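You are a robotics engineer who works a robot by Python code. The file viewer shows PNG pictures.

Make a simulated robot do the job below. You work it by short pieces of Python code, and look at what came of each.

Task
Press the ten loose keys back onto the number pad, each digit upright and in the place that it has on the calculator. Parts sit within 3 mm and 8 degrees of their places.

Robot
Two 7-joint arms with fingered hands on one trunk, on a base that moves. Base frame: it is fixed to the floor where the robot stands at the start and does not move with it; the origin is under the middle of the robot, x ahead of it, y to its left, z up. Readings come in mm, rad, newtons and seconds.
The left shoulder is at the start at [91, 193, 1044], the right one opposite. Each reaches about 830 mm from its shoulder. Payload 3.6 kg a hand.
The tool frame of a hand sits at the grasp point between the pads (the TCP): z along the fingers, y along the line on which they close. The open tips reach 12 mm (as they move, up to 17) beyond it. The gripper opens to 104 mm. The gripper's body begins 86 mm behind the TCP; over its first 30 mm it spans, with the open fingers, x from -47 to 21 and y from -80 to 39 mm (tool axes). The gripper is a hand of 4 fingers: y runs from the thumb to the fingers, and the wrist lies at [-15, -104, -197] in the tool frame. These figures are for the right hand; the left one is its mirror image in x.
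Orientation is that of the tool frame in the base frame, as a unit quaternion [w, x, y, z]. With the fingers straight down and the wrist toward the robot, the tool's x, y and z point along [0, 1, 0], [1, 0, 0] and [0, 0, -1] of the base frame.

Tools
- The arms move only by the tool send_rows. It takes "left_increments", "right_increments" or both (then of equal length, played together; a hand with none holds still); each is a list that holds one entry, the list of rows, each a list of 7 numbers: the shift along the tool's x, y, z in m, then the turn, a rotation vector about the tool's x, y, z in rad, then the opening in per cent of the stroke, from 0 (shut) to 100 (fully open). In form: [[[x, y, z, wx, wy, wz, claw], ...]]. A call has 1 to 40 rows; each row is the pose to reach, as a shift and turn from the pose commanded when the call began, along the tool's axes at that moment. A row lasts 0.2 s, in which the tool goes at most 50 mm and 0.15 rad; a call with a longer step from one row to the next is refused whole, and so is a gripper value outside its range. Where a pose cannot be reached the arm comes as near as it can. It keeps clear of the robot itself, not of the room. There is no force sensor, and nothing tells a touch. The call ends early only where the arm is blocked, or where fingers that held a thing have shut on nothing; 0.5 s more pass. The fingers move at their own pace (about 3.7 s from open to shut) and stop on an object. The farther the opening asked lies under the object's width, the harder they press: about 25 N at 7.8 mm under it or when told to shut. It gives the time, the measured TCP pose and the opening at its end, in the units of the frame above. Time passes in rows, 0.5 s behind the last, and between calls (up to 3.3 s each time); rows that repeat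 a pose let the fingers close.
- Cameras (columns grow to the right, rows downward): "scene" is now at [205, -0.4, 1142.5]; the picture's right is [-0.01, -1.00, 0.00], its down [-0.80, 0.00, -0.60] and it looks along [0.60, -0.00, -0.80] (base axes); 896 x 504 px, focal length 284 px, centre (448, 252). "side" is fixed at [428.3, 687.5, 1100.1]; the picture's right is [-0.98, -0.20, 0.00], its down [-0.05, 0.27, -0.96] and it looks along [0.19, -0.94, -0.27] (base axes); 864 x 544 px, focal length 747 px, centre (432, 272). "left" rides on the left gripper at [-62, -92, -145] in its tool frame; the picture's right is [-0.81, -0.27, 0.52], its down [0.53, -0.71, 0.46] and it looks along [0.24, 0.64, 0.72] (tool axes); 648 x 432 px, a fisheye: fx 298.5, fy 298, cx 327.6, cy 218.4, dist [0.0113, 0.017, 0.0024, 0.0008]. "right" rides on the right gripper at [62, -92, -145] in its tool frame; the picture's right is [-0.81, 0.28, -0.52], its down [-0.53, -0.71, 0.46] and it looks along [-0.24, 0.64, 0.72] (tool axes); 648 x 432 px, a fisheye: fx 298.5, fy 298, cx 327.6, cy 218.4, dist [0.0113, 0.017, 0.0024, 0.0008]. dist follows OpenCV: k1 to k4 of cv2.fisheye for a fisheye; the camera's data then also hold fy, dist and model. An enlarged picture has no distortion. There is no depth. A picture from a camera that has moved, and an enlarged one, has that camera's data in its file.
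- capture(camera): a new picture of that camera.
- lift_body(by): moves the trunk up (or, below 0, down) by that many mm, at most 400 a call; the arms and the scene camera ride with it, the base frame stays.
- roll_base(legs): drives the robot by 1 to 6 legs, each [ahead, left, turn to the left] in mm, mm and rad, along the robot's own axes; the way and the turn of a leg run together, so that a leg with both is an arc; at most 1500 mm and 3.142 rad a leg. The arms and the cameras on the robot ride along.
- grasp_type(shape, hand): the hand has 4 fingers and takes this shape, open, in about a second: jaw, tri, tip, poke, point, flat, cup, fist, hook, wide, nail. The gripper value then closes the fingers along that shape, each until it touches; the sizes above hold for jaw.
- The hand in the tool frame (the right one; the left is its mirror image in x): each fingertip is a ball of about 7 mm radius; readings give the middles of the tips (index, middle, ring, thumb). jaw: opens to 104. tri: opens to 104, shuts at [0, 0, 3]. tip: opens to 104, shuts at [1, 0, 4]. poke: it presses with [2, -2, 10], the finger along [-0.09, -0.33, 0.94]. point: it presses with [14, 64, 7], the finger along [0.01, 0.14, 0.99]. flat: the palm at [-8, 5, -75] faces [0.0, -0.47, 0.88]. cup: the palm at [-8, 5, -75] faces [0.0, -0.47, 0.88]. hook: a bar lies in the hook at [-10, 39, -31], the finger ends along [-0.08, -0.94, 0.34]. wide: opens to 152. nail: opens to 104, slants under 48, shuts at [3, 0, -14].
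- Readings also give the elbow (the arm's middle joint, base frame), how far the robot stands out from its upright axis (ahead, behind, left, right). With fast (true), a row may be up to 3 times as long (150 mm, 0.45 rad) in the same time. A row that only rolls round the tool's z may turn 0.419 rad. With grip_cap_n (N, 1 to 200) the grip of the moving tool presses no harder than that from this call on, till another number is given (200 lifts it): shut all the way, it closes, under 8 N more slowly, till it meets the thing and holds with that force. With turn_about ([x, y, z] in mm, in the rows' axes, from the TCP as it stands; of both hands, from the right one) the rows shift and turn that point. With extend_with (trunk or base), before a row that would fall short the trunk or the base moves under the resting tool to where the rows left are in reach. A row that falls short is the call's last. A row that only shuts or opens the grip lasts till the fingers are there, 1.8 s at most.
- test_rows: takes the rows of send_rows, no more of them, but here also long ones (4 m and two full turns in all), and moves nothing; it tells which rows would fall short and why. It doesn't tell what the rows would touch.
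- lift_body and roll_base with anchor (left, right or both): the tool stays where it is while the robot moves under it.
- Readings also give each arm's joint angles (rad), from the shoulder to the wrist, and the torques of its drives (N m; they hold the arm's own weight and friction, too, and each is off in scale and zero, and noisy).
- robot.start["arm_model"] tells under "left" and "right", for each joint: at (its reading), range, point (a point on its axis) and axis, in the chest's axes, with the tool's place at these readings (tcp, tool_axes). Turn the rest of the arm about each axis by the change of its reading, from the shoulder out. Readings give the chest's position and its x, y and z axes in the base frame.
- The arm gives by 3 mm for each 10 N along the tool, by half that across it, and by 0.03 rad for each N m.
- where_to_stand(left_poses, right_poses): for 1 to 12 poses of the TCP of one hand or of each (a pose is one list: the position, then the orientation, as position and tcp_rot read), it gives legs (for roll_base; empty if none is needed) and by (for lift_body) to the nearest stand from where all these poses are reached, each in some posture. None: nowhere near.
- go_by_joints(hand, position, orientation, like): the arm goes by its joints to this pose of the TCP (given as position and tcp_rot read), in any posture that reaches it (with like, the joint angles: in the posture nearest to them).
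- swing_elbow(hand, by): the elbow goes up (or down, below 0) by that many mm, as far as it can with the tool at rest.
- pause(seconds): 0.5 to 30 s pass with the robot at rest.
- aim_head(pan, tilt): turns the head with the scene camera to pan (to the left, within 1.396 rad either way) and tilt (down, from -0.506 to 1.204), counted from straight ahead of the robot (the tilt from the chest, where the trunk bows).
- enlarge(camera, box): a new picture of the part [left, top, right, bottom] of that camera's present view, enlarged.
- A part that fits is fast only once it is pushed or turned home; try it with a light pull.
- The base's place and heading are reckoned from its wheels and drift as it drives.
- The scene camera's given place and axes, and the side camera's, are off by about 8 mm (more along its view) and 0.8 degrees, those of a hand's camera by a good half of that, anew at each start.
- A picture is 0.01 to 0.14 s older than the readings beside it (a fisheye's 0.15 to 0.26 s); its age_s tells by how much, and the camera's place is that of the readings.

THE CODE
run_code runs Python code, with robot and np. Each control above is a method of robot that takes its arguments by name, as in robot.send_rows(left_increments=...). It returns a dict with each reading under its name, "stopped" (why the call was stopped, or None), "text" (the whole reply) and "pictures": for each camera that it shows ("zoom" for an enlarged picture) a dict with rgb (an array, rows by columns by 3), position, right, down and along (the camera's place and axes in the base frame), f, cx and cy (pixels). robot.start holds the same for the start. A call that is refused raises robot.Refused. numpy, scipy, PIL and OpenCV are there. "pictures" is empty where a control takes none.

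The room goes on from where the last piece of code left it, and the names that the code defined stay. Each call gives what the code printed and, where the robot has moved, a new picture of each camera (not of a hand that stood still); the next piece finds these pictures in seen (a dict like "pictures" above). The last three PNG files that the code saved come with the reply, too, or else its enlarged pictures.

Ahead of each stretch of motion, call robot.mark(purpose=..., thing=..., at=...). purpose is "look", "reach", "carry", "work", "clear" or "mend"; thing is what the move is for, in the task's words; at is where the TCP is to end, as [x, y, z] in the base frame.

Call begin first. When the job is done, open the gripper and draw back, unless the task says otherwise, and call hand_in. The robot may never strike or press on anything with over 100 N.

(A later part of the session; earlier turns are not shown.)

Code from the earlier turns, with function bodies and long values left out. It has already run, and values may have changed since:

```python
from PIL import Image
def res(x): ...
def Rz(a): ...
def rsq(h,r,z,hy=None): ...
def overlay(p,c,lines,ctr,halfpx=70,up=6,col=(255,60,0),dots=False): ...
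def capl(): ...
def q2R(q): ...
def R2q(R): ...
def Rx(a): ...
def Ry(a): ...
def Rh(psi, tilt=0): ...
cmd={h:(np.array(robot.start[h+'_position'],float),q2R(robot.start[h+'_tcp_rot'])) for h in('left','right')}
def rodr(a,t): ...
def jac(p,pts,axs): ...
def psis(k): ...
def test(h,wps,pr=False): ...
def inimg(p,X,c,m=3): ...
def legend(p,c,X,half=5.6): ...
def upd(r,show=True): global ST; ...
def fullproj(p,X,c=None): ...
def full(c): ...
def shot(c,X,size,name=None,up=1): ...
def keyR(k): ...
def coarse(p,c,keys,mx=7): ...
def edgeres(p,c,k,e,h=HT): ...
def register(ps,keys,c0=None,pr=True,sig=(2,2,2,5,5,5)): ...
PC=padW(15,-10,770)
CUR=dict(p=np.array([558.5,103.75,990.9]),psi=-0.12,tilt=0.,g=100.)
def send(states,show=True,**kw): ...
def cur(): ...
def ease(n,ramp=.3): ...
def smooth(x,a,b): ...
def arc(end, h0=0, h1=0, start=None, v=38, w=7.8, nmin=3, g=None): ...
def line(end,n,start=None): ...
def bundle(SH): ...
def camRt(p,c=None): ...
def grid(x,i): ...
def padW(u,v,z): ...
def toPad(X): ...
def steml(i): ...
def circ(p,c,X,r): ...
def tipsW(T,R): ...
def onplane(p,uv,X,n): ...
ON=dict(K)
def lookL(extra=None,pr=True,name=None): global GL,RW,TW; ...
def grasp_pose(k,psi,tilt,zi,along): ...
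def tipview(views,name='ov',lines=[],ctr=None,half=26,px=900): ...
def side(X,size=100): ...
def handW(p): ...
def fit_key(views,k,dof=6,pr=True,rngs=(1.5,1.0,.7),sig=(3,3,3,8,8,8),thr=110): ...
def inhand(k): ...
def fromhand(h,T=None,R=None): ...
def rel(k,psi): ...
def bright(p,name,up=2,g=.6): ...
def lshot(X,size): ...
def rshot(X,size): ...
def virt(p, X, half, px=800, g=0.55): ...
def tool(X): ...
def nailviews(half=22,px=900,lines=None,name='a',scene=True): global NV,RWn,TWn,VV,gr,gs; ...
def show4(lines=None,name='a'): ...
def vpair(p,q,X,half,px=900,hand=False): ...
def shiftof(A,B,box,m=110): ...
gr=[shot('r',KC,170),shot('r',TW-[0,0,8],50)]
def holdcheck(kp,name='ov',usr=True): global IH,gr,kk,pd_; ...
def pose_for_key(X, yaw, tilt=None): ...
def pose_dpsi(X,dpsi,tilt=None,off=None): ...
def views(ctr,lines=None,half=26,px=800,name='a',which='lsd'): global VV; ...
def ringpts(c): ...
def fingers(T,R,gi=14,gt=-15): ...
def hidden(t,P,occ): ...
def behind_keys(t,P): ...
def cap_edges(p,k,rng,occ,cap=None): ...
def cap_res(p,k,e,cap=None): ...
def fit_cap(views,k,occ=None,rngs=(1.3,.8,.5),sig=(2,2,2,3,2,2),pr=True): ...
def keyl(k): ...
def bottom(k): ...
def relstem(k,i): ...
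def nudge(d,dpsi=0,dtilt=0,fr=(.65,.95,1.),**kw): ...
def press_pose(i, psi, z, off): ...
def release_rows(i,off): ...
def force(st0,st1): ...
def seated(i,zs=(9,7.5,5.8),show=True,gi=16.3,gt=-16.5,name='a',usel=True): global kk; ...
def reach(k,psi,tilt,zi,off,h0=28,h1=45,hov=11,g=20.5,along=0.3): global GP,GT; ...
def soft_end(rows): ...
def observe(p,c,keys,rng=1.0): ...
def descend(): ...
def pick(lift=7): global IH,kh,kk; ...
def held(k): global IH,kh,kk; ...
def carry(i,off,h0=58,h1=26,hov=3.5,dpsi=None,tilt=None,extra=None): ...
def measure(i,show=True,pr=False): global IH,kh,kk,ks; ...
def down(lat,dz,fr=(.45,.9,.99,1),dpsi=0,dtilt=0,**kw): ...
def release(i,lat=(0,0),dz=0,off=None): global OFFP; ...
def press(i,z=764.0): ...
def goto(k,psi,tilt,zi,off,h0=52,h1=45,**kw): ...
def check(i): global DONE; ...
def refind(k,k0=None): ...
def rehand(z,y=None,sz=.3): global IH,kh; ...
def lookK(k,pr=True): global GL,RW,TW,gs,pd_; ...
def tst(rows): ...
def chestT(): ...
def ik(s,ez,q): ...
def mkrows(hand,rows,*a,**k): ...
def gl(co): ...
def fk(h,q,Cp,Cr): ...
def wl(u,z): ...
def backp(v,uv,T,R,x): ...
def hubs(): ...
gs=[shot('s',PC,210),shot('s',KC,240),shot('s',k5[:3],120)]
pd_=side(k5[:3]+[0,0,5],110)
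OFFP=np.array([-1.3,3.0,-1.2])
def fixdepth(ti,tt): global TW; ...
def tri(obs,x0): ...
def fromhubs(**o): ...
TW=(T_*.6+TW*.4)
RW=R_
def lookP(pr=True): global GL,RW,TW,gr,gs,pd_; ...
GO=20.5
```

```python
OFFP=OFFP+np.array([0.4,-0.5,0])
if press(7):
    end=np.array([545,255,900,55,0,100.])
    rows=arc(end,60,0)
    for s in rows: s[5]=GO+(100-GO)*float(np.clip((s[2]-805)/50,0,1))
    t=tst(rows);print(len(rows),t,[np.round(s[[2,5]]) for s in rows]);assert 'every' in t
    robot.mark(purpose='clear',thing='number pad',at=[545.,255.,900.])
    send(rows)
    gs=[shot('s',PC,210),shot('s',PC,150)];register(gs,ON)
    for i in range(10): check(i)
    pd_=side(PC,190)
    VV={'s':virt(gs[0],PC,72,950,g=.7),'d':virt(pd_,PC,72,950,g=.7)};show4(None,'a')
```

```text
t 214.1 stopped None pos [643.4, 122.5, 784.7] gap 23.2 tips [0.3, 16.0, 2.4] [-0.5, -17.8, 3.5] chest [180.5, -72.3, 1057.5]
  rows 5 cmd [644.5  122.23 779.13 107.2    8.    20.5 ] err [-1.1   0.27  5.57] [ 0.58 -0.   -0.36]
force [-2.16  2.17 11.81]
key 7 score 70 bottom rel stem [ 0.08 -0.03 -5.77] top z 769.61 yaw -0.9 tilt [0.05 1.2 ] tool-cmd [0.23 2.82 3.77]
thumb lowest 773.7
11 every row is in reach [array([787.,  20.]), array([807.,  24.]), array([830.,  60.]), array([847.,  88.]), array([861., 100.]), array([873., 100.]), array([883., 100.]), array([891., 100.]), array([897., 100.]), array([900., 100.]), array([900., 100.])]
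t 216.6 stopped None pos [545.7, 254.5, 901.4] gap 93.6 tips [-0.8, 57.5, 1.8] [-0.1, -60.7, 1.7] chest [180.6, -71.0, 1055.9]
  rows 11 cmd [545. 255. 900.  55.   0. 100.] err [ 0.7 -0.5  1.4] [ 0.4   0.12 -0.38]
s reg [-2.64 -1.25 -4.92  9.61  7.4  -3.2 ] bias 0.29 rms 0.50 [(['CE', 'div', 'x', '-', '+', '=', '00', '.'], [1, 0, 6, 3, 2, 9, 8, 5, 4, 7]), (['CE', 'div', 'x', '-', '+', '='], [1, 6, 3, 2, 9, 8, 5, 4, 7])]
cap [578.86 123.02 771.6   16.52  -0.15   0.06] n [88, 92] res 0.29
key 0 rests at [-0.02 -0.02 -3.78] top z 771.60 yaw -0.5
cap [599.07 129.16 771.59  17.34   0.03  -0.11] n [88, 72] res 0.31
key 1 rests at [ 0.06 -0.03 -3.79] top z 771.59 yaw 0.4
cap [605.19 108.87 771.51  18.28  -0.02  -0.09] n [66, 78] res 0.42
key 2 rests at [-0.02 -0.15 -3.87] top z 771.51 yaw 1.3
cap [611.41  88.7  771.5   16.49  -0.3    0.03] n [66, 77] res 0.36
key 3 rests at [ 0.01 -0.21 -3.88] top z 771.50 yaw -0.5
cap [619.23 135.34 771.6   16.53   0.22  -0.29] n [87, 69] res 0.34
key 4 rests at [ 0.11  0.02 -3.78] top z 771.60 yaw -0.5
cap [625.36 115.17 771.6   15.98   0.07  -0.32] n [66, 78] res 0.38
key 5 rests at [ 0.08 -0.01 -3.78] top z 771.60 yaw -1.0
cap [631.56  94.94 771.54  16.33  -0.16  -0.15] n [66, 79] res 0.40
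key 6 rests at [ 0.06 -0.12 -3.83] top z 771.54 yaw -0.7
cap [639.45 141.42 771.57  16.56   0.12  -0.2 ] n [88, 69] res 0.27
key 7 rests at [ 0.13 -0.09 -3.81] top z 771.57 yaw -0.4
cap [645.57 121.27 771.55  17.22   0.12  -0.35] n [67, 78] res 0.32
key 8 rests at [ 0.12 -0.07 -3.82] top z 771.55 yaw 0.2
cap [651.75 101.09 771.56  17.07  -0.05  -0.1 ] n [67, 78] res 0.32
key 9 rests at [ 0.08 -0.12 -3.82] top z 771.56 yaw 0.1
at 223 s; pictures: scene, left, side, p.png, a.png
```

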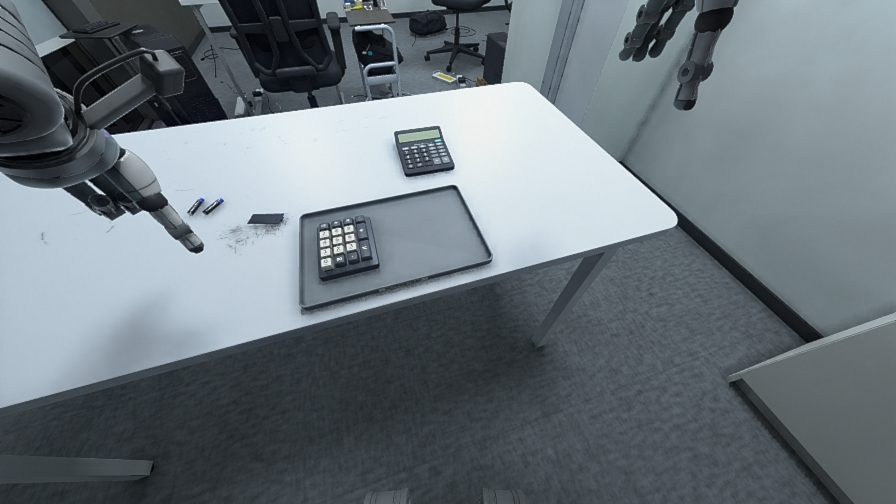

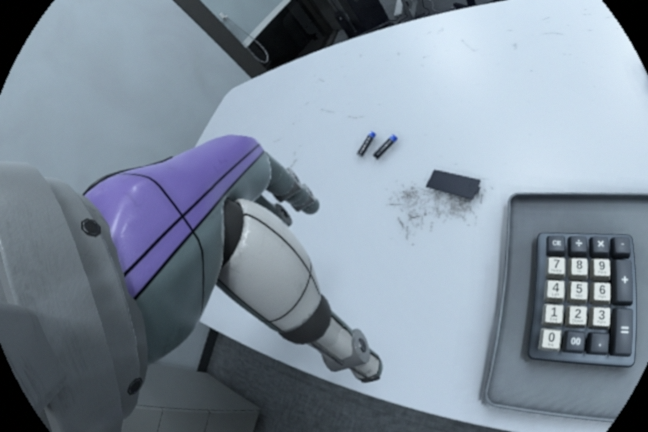

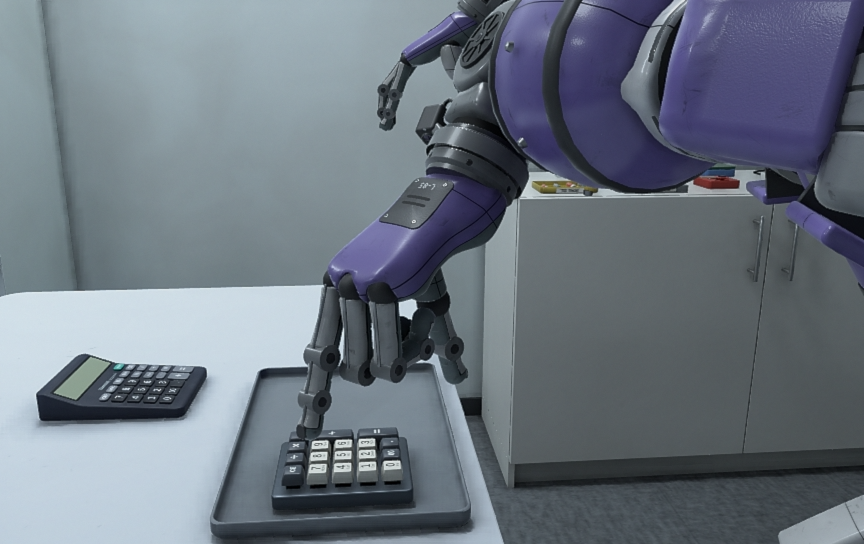

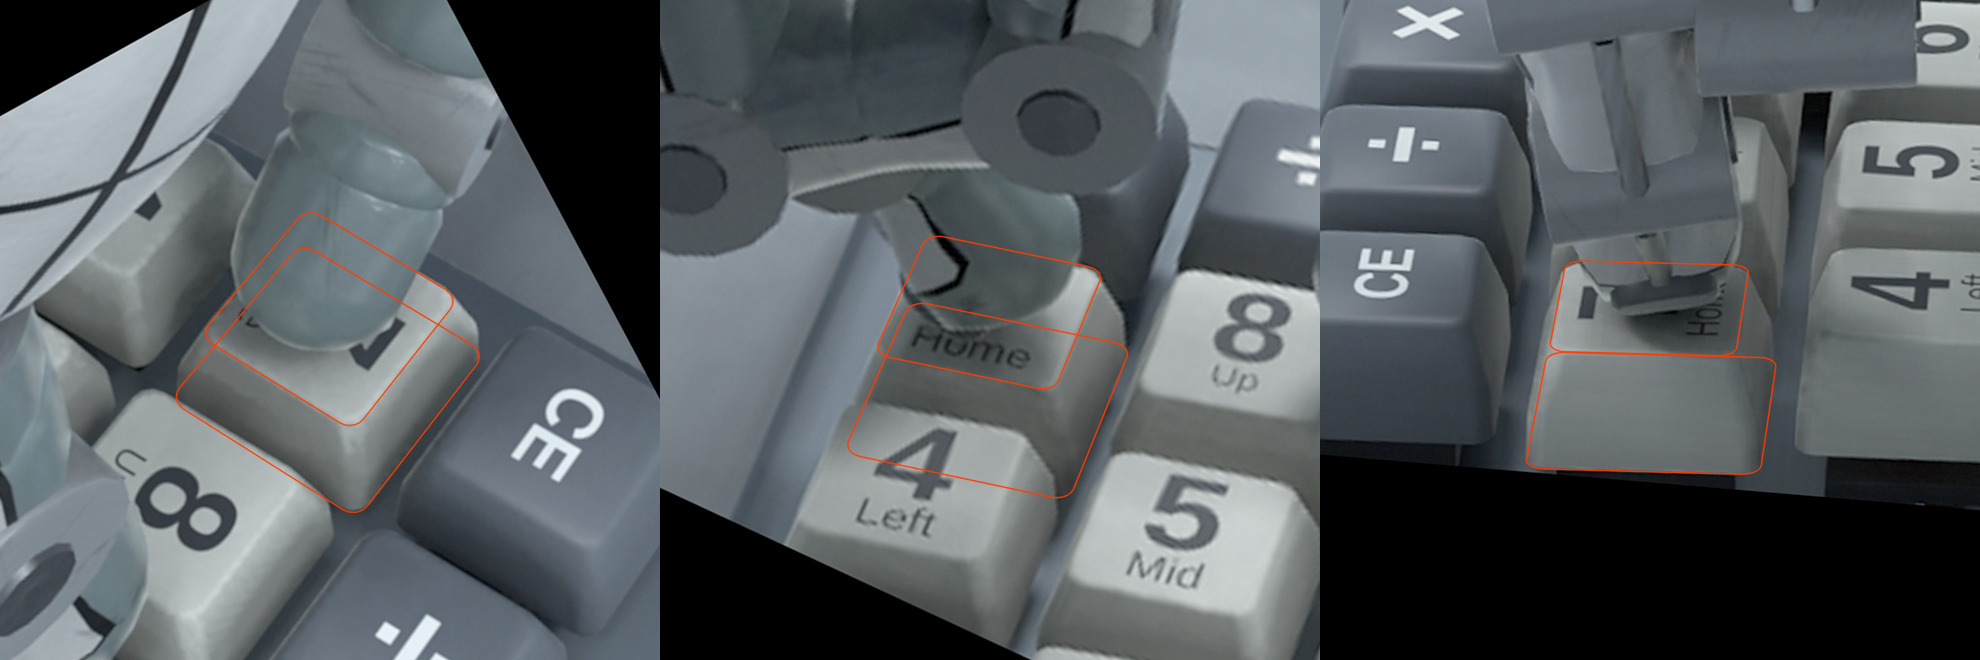

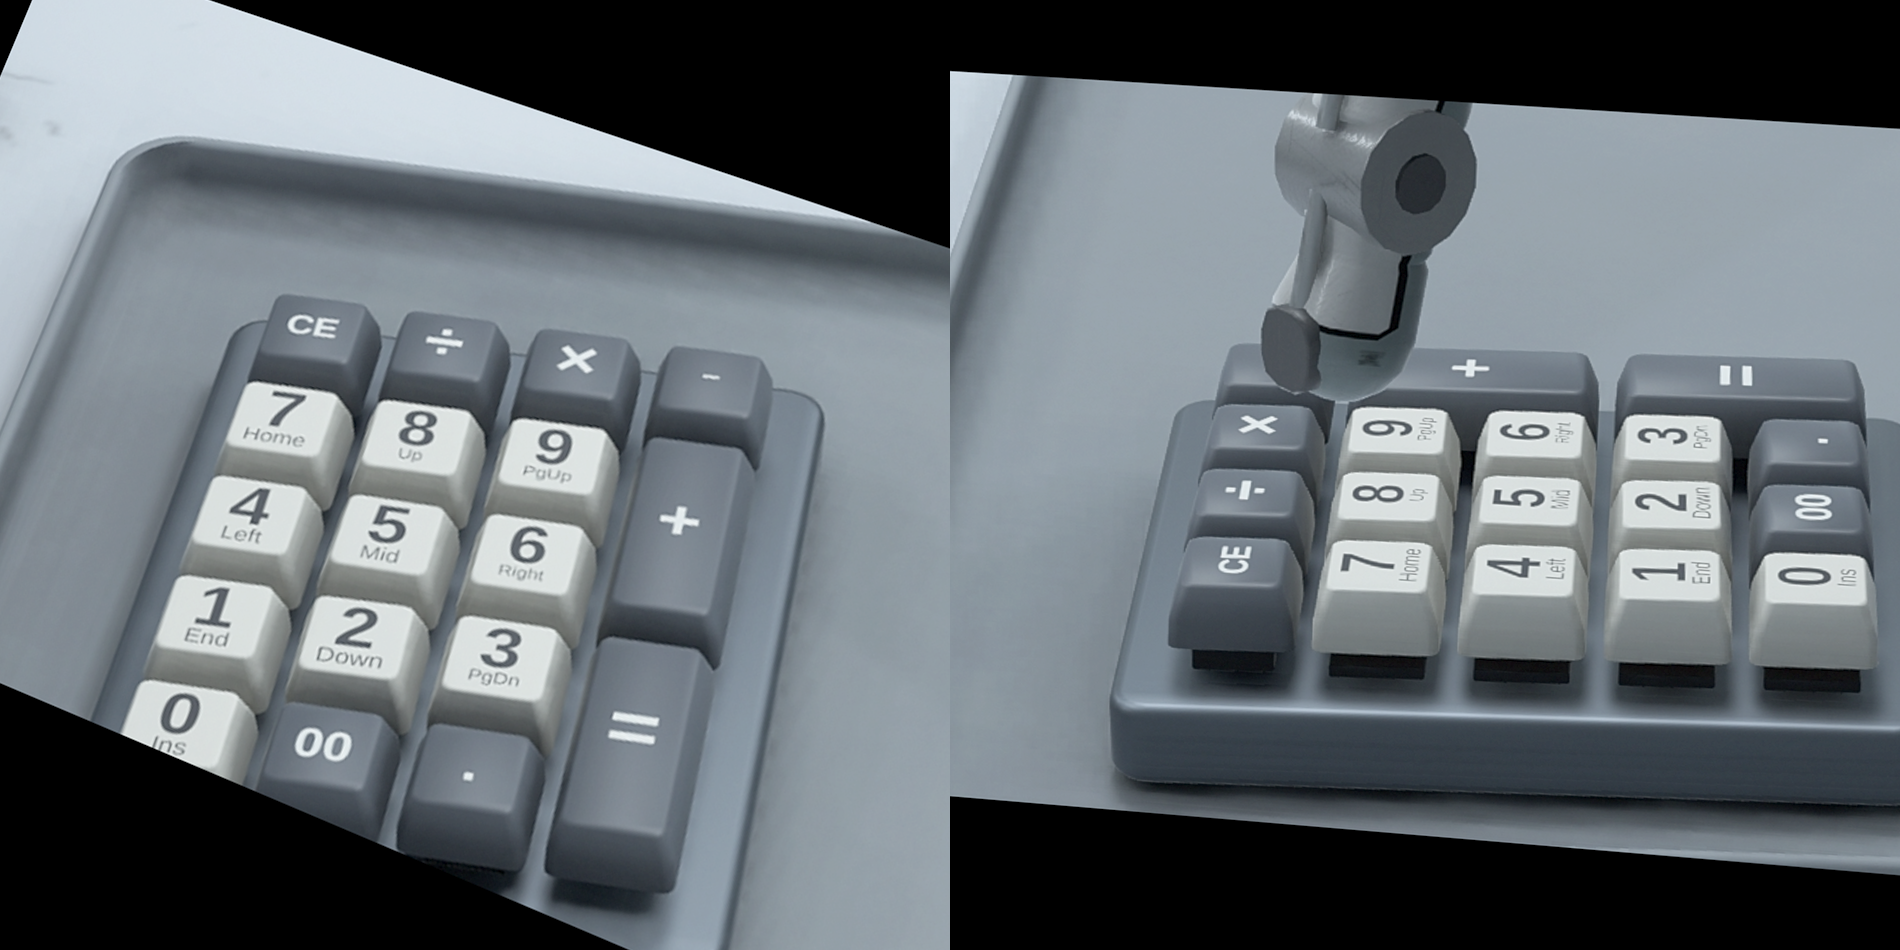

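```python
a=robot.enlarge(camera='scene',box=[380,120,470,182])['pictures']['zoom']['rgb']
b=robot.enlarge(camera='scene',box=[298,210,400,286])['pictures']['zoom']['rgb']
ims=[np.array(Image.fromarray((255*(x/255.)**.7).astype(np.uint8)).resize((int(x.shape[1]*640/x.shape[0]),640),Image.LANCZOS)) for x in (a,b)]
Image.fromarray(np.hstack(ims)).save('final.png')
```

```text
at 225 s; pictures: none, as the robot has not moved
```

```python
im=Image.fromarray(np.hstack(ims));im.resize((1800,int(im.height*1800/im.width)),Image.LANCZOS).save('final2.png')
```

```text
at 225 s; pictures: final2.png
```

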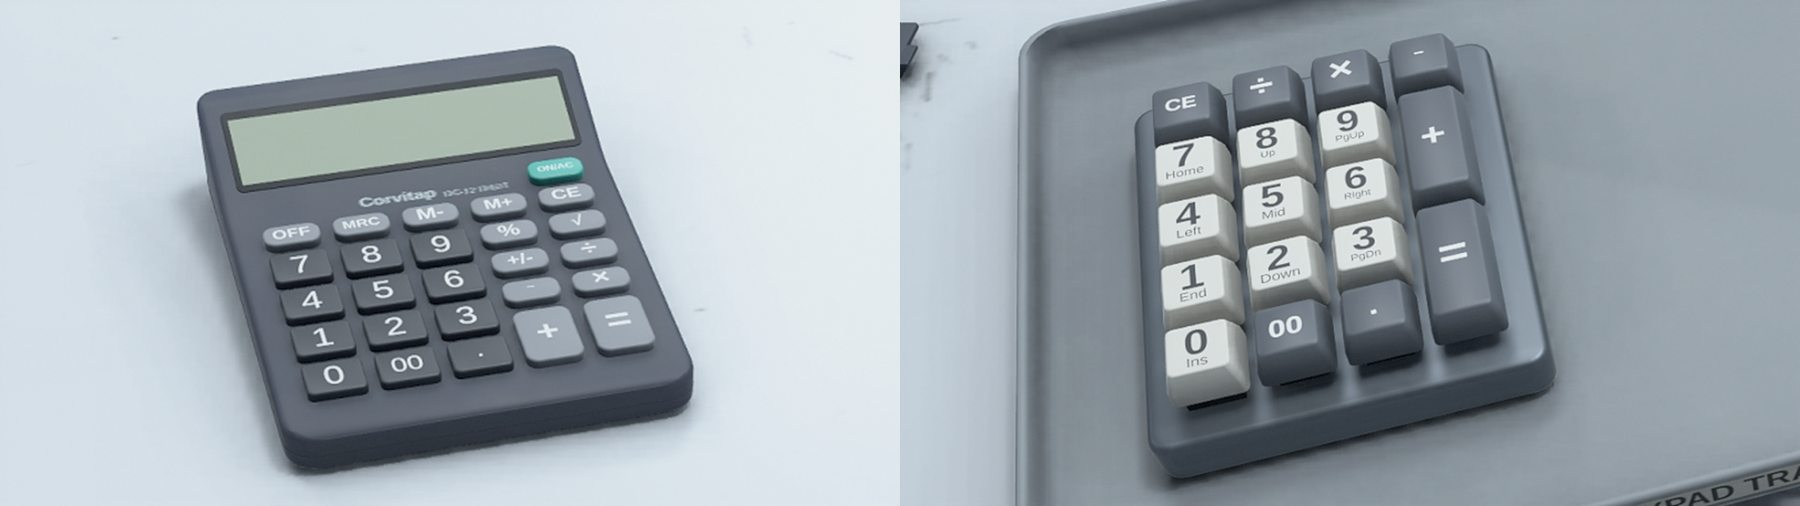

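Request:
hand_in()

```text
Handed in.
```

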